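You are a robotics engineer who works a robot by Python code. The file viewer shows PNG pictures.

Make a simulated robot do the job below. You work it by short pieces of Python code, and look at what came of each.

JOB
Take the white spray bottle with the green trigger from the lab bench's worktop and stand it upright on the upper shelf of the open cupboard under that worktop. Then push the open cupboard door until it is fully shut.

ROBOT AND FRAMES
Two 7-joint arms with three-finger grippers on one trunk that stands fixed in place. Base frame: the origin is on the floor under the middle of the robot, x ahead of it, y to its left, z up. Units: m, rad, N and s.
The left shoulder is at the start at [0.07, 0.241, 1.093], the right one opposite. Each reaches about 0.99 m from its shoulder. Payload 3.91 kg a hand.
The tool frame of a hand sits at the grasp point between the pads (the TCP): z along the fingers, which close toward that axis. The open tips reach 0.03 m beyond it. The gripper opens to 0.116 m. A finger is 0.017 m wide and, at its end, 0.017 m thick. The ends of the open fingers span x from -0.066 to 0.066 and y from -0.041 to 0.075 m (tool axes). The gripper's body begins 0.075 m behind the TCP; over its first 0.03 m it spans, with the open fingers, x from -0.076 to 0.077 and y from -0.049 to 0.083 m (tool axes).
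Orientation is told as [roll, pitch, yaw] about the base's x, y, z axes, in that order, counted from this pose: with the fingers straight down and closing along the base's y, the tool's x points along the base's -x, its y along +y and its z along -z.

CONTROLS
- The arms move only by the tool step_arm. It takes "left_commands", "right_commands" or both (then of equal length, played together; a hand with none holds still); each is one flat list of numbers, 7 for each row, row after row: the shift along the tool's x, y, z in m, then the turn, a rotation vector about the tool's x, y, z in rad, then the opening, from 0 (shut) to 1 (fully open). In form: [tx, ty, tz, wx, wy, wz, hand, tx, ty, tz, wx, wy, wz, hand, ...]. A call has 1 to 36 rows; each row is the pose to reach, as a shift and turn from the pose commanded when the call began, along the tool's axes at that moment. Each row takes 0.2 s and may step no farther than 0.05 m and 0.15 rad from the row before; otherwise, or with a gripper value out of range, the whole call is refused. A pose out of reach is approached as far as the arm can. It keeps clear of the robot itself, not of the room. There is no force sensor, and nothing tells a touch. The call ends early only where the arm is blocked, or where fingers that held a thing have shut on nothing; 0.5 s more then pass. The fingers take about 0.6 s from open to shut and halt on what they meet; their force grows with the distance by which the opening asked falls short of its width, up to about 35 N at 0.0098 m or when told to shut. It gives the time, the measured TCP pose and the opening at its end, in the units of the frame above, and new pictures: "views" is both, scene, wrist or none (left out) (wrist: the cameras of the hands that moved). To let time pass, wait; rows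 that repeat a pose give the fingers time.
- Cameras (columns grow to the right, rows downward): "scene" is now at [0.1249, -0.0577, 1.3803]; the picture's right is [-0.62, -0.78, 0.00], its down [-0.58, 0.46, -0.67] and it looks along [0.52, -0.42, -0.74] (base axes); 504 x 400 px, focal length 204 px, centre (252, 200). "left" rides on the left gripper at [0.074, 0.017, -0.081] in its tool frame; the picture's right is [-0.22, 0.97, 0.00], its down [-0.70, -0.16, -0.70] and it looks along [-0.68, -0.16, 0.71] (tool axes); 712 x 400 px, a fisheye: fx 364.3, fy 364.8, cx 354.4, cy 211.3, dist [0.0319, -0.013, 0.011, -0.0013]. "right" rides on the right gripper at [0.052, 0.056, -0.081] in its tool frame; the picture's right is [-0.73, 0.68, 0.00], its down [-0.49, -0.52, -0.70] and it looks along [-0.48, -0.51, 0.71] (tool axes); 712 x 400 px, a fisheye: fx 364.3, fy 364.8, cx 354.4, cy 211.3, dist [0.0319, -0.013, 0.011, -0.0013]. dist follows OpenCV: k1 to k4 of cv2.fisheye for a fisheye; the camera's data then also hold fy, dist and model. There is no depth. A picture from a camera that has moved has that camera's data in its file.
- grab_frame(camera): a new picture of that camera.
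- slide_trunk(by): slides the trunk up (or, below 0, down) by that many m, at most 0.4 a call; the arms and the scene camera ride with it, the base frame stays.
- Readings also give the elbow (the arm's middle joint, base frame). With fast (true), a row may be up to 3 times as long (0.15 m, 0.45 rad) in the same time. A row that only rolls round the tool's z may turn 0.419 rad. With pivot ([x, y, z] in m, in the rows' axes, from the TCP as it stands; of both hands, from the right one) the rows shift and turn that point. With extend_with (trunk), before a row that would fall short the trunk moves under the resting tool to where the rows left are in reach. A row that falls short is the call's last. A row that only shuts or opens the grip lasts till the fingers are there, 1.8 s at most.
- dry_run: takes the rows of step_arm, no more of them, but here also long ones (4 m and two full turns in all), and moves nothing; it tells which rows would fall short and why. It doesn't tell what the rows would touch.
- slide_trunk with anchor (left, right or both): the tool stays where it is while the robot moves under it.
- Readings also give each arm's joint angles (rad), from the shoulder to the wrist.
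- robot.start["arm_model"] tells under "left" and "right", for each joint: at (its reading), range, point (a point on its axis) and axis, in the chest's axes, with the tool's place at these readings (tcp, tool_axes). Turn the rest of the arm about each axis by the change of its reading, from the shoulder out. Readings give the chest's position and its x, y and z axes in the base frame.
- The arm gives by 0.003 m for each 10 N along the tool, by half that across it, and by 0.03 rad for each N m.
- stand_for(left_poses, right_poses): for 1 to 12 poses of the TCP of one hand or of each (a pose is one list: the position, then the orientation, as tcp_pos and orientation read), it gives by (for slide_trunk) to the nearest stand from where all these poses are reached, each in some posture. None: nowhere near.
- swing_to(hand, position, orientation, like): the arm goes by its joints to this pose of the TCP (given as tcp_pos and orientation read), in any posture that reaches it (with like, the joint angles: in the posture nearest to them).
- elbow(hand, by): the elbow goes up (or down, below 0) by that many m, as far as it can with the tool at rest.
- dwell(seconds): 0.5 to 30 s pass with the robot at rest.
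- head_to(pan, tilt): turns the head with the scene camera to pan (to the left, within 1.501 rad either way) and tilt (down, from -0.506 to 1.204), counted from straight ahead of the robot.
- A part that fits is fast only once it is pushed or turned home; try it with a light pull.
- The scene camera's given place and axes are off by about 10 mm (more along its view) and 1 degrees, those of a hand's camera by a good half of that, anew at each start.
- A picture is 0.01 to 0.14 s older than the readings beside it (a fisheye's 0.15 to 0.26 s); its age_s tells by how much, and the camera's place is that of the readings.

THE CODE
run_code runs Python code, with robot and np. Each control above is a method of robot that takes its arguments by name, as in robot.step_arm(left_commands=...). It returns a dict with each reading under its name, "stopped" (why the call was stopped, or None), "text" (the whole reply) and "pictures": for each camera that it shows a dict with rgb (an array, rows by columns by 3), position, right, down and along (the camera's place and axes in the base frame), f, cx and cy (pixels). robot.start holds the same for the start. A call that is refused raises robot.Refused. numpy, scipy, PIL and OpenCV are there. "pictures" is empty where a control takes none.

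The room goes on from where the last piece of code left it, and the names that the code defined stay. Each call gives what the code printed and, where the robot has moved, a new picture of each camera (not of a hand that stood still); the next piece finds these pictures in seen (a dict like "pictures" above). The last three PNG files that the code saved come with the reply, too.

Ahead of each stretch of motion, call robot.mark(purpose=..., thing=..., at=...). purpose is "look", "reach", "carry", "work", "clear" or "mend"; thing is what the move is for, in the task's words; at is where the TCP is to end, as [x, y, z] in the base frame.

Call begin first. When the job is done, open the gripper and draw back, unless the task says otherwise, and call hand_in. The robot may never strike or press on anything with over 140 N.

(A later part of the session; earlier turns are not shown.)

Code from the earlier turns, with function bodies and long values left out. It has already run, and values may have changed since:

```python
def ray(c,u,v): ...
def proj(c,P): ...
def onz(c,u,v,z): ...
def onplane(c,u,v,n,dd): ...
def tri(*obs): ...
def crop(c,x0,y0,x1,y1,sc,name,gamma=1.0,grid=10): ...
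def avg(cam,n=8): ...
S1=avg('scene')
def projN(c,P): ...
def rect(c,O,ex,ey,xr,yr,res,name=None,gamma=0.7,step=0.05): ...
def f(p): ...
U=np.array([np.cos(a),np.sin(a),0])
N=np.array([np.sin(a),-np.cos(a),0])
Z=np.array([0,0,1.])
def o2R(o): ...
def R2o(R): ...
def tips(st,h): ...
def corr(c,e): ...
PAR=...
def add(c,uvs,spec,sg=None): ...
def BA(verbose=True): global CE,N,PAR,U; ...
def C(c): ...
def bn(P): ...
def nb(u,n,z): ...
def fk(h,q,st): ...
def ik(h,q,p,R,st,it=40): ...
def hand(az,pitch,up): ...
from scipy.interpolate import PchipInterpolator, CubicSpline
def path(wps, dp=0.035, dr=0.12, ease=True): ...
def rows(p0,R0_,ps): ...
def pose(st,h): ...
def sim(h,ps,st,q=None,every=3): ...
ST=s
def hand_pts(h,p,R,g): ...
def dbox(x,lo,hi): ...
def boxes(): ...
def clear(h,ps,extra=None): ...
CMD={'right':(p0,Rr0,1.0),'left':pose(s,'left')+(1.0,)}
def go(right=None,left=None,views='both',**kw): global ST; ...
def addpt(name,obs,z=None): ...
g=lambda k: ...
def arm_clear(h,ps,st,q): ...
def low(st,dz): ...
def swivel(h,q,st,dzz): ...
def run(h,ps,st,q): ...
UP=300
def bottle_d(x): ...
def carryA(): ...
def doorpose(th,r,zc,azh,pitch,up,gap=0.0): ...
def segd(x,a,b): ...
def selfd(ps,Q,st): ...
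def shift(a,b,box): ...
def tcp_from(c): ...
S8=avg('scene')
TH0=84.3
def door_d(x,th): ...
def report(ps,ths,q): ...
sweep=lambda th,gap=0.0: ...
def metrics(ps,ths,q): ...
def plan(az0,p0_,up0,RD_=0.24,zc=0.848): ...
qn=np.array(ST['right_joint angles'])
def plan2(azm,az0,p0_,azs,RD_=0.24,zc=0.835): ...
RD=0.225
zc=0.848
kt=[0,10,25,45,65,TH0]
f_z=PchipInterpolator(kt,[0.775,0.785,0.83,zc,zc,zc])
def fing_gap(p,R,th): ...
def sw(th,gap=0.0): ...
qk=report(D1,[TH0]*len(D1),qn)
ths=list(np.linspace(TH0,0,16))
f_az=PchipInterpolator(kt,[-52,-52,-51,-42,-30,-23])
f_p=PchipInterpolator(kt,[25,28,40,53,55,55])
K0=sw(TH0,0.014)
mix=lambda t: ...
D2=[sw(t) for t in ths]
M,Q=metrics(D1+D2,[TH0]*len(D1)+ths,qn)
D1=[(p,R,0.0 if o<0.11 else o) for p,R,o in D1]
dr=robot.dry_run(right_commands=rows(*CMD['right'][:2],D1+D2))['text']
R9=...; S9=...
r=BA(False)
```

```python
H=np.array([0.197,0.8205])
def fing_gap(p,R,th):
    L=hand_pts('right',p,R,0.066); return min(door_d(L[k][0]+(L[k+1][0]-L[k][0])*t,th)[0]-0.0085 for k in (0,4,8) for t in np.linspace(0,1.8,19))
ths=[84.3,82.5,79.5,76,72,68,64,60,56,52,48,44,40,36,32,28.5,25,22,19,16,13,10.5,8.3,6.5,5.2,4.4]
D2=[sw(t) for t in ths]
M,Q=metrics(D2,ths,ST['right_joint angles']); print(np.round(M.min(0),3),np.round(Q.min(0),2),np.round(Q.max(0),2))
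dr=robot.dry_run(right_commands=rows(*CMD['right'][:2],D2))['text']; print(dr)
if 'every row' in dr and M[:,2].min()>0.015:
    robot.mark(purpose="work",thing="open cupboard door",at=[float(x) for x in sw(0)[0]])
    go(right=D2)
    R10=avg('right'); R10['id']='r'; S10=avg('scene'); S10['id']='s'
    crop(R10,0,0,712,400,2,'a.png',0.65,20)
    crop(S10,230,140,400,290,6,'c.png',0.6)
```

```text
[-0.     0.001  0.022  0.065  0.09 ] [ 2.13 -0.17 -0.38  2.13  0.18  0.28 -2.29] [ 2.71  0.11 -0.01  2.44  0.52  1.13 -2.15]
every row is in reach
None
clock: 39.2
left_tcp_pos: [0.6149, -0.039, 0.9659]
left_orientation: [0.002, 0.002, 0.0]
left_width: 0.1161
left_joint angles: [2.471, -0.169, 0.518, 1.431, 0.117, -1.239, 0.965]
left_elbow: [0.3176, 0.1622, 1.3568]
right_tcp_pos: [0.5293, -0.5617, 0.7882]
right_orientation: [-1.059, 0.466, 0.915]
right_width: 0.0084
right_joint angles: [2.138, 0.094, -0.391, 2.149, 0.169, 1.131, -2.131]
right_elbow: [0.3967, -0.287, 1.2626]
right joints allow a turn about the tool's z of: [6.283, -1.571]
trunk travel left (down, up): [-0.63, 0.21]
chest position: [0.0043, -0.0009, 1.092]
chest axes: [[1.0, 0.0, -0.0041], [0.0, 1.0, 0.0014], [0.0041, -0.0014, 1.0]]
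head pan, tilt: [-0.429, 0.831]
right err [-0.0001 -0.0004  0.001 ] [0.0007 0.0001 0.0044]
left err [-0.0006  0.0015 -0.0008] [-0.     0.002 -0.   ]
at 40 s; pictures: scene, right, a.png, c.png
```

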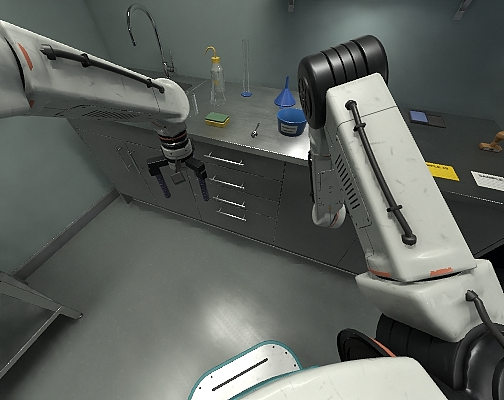

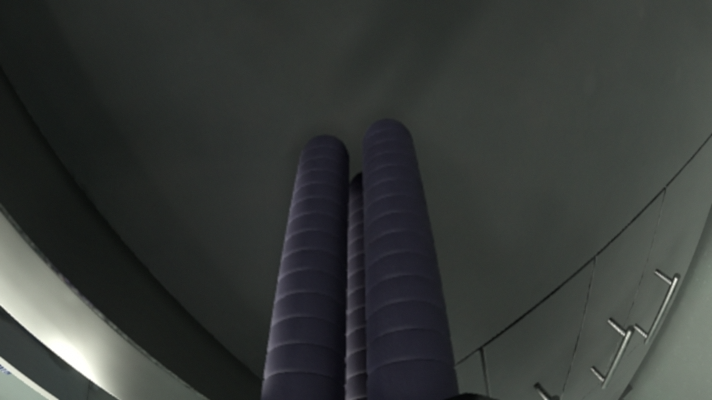

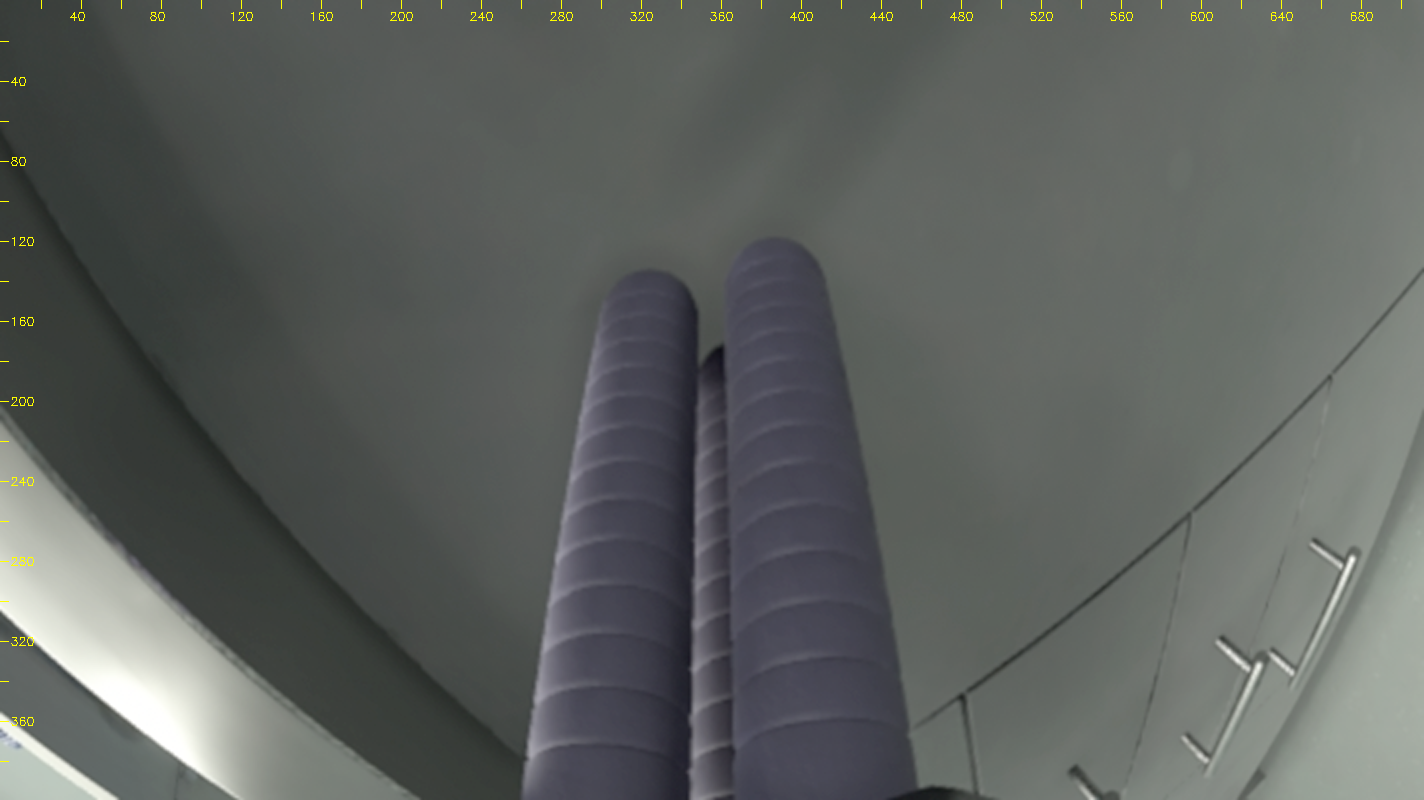

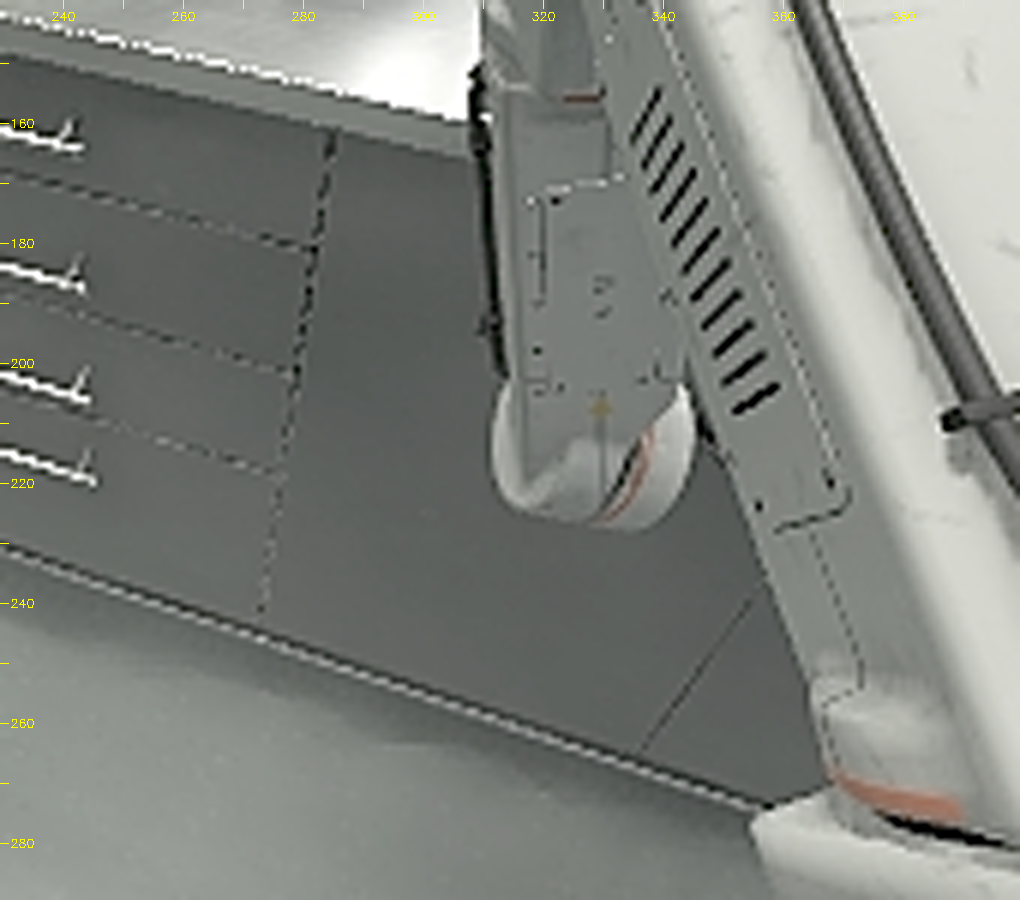

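```python
R10=avg('right',16); R10['id']='r'; S10=avg('scene',12); S10['id']='s'
rect(C(R10),Z*0.879,U,N,(0.25,-0.2),(0.88,0.74),0.0003,'a.png',0.4,0.02)
i1=rect(C(S10),N*0.8205,U,Z,(0.4,-0.45),(0.5,0.0),0.0007,'b.png',0.6,0.1)
for uv in [(0,72),(100,207),(180,300),(260,377)]: print(bn(onz(C(R10),*uv,0.879)))
print([bn(x) for x in tips(ST,'right')])
```

```text
[-0.1175  0.8182  0.879 ]
[-0.0511  0.8246  0.879 ]
[0.0079 0.8239 0.879 ]
[0.0852 0.8228 0.879 ]
[array([-0.0324,  0.7851,  0.7689]), array([-0.014 ,  0.7921,  0.7788]), array([-0.0335,  0.7946,  0.7887])]
at 42 s; pictures: a.png, b.png
```

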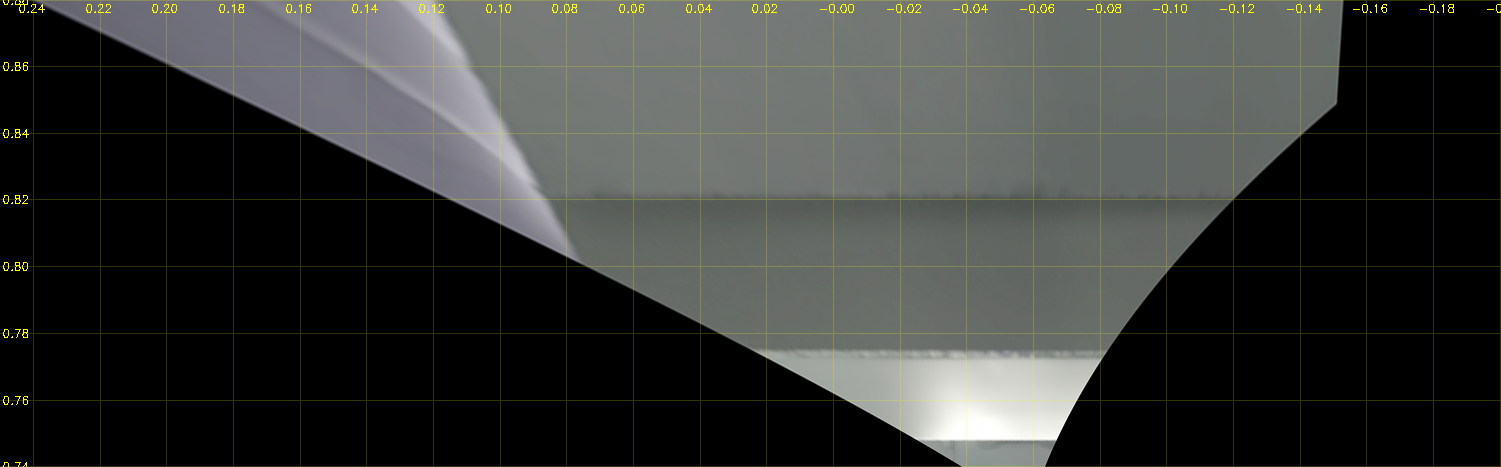

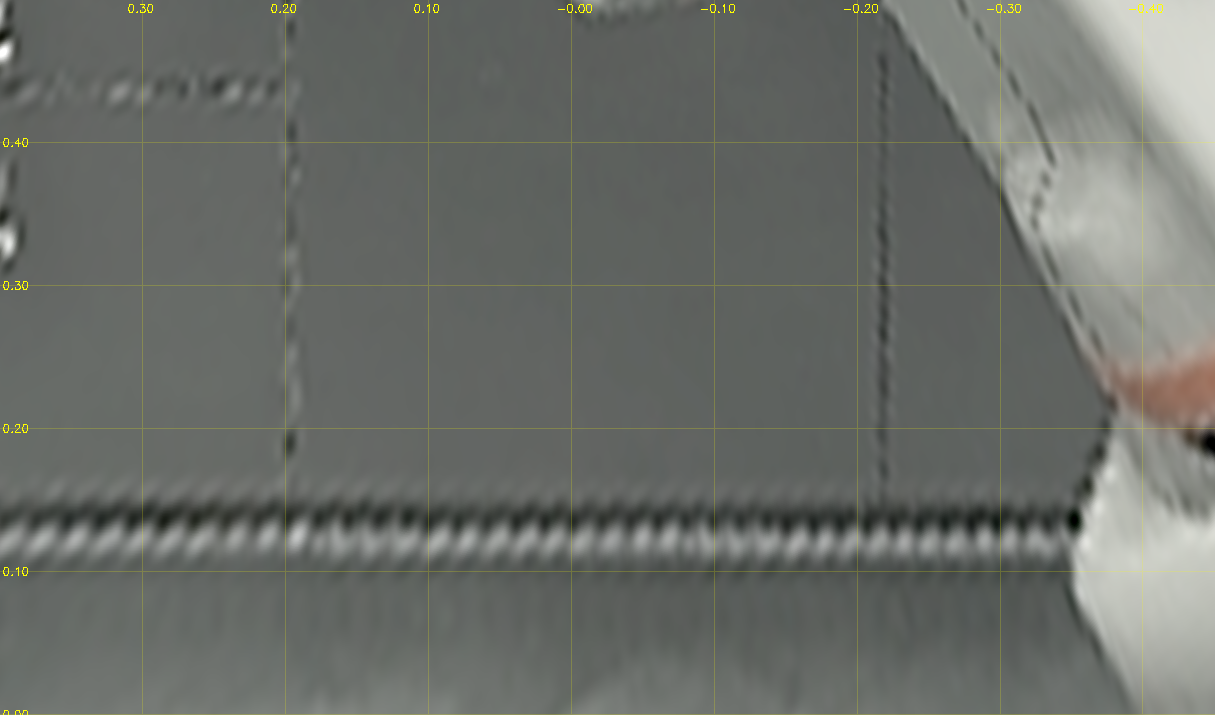

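```python
pe=nb(-0.025,0.655,0.775)
ps=path([CMD['right'],(pe,hand(-50,28,UP),1.0)],0.03,0.1)
Q,e=run('right',ps,ST,ST['right_joint angles']); print(Q[-1],e)
dr=robot.dry_run(right_commands=rows(*CMD['right'][:2],ps))['text']; print(dr)
if 'every row' in dr:
    robot.mark(purpose="clear",thing="cupboard door",at=[float(x) for x in pe])
    go(right=ps)
    R11=avg('right'); R11['id']='r'; S11=avg('scene'); S11['id']='s'
    rect(C(R11),Z*0.879,U,N,(0.45,-0.2),(0.88,0.74),0.0005,'a.png',0.4,0.02)
    crop(S11,180,30,504,300,4,'b.png',0.7,20)
```

```text
[ 2.1013 -0.0169 -0.2819  2.3962  0.1413  1.3667 -2.0766] 3.795877624278095e-06
every row is in reach
None
clock: 45.6
left_tcp_pos: [0.6156, -0.0378, 0.9653]
left_orientation: [0.002, 0.002, 0.0]
left_width: 0.1161
left_joint angles: [2.47, -0.171, 0.518, 1.429, 0.117, -1.241, 0.967]
left_elbow: [0.3189, 0.1612, 1.3566]
right_tcp_pos: [0.4464, -0.479, 0.7756]
right_orientation: [-1.018, 0.461, 0.965]
right_width: 0.1158
right_joint angles: [2.103, -0.031, -0.283, 2.41, 0.14, 1.374, -2.066]
right_elbow: [0.4072, -0.241, 1.2527]
right joints allow a turn about the tool's z of: [6.283, -0.873]
trunk travel left (down, up): [-0.63, 0.21]
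chest position: [0.0042, -0.0007, 1.0918]
chest axes: [[1.0, 0.0, -0.004], [0.0, 1.0, 0.0011], [0.004, -0.0011, 1.0]]
head pan, tilt: [-0.429, 0.831]
right err [0.     0.001  0.0006] [-0.002   0.0037  0.0012]
left err [ 0.0001  0.0027 -0.0014] [-0.     0.002 -0.   ]
at 46 s; pictures: scene, right, a.png, b.png
```

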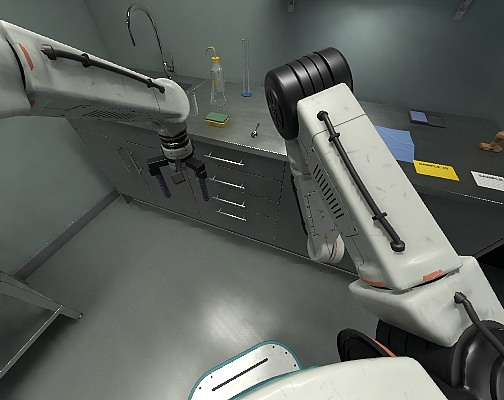

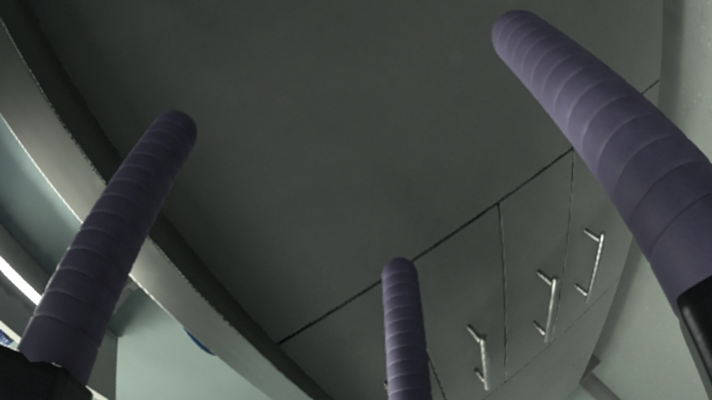

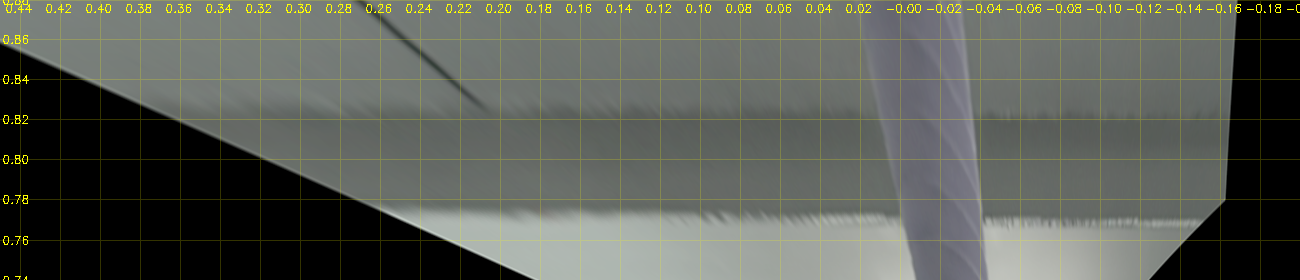

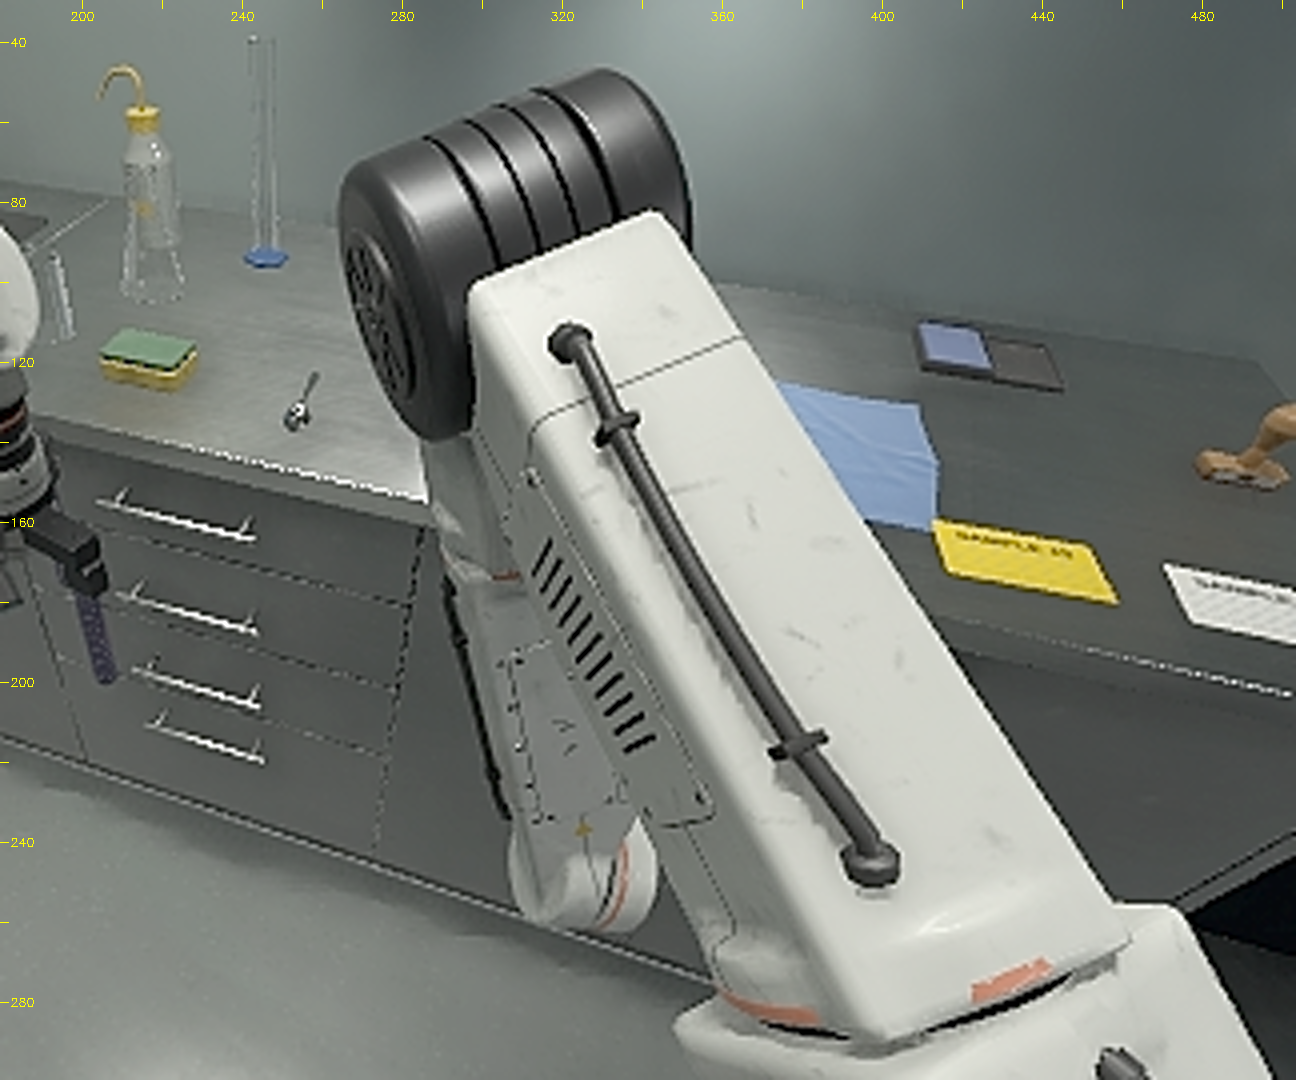

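Request:
hand_in()

```text
Handed in.
```

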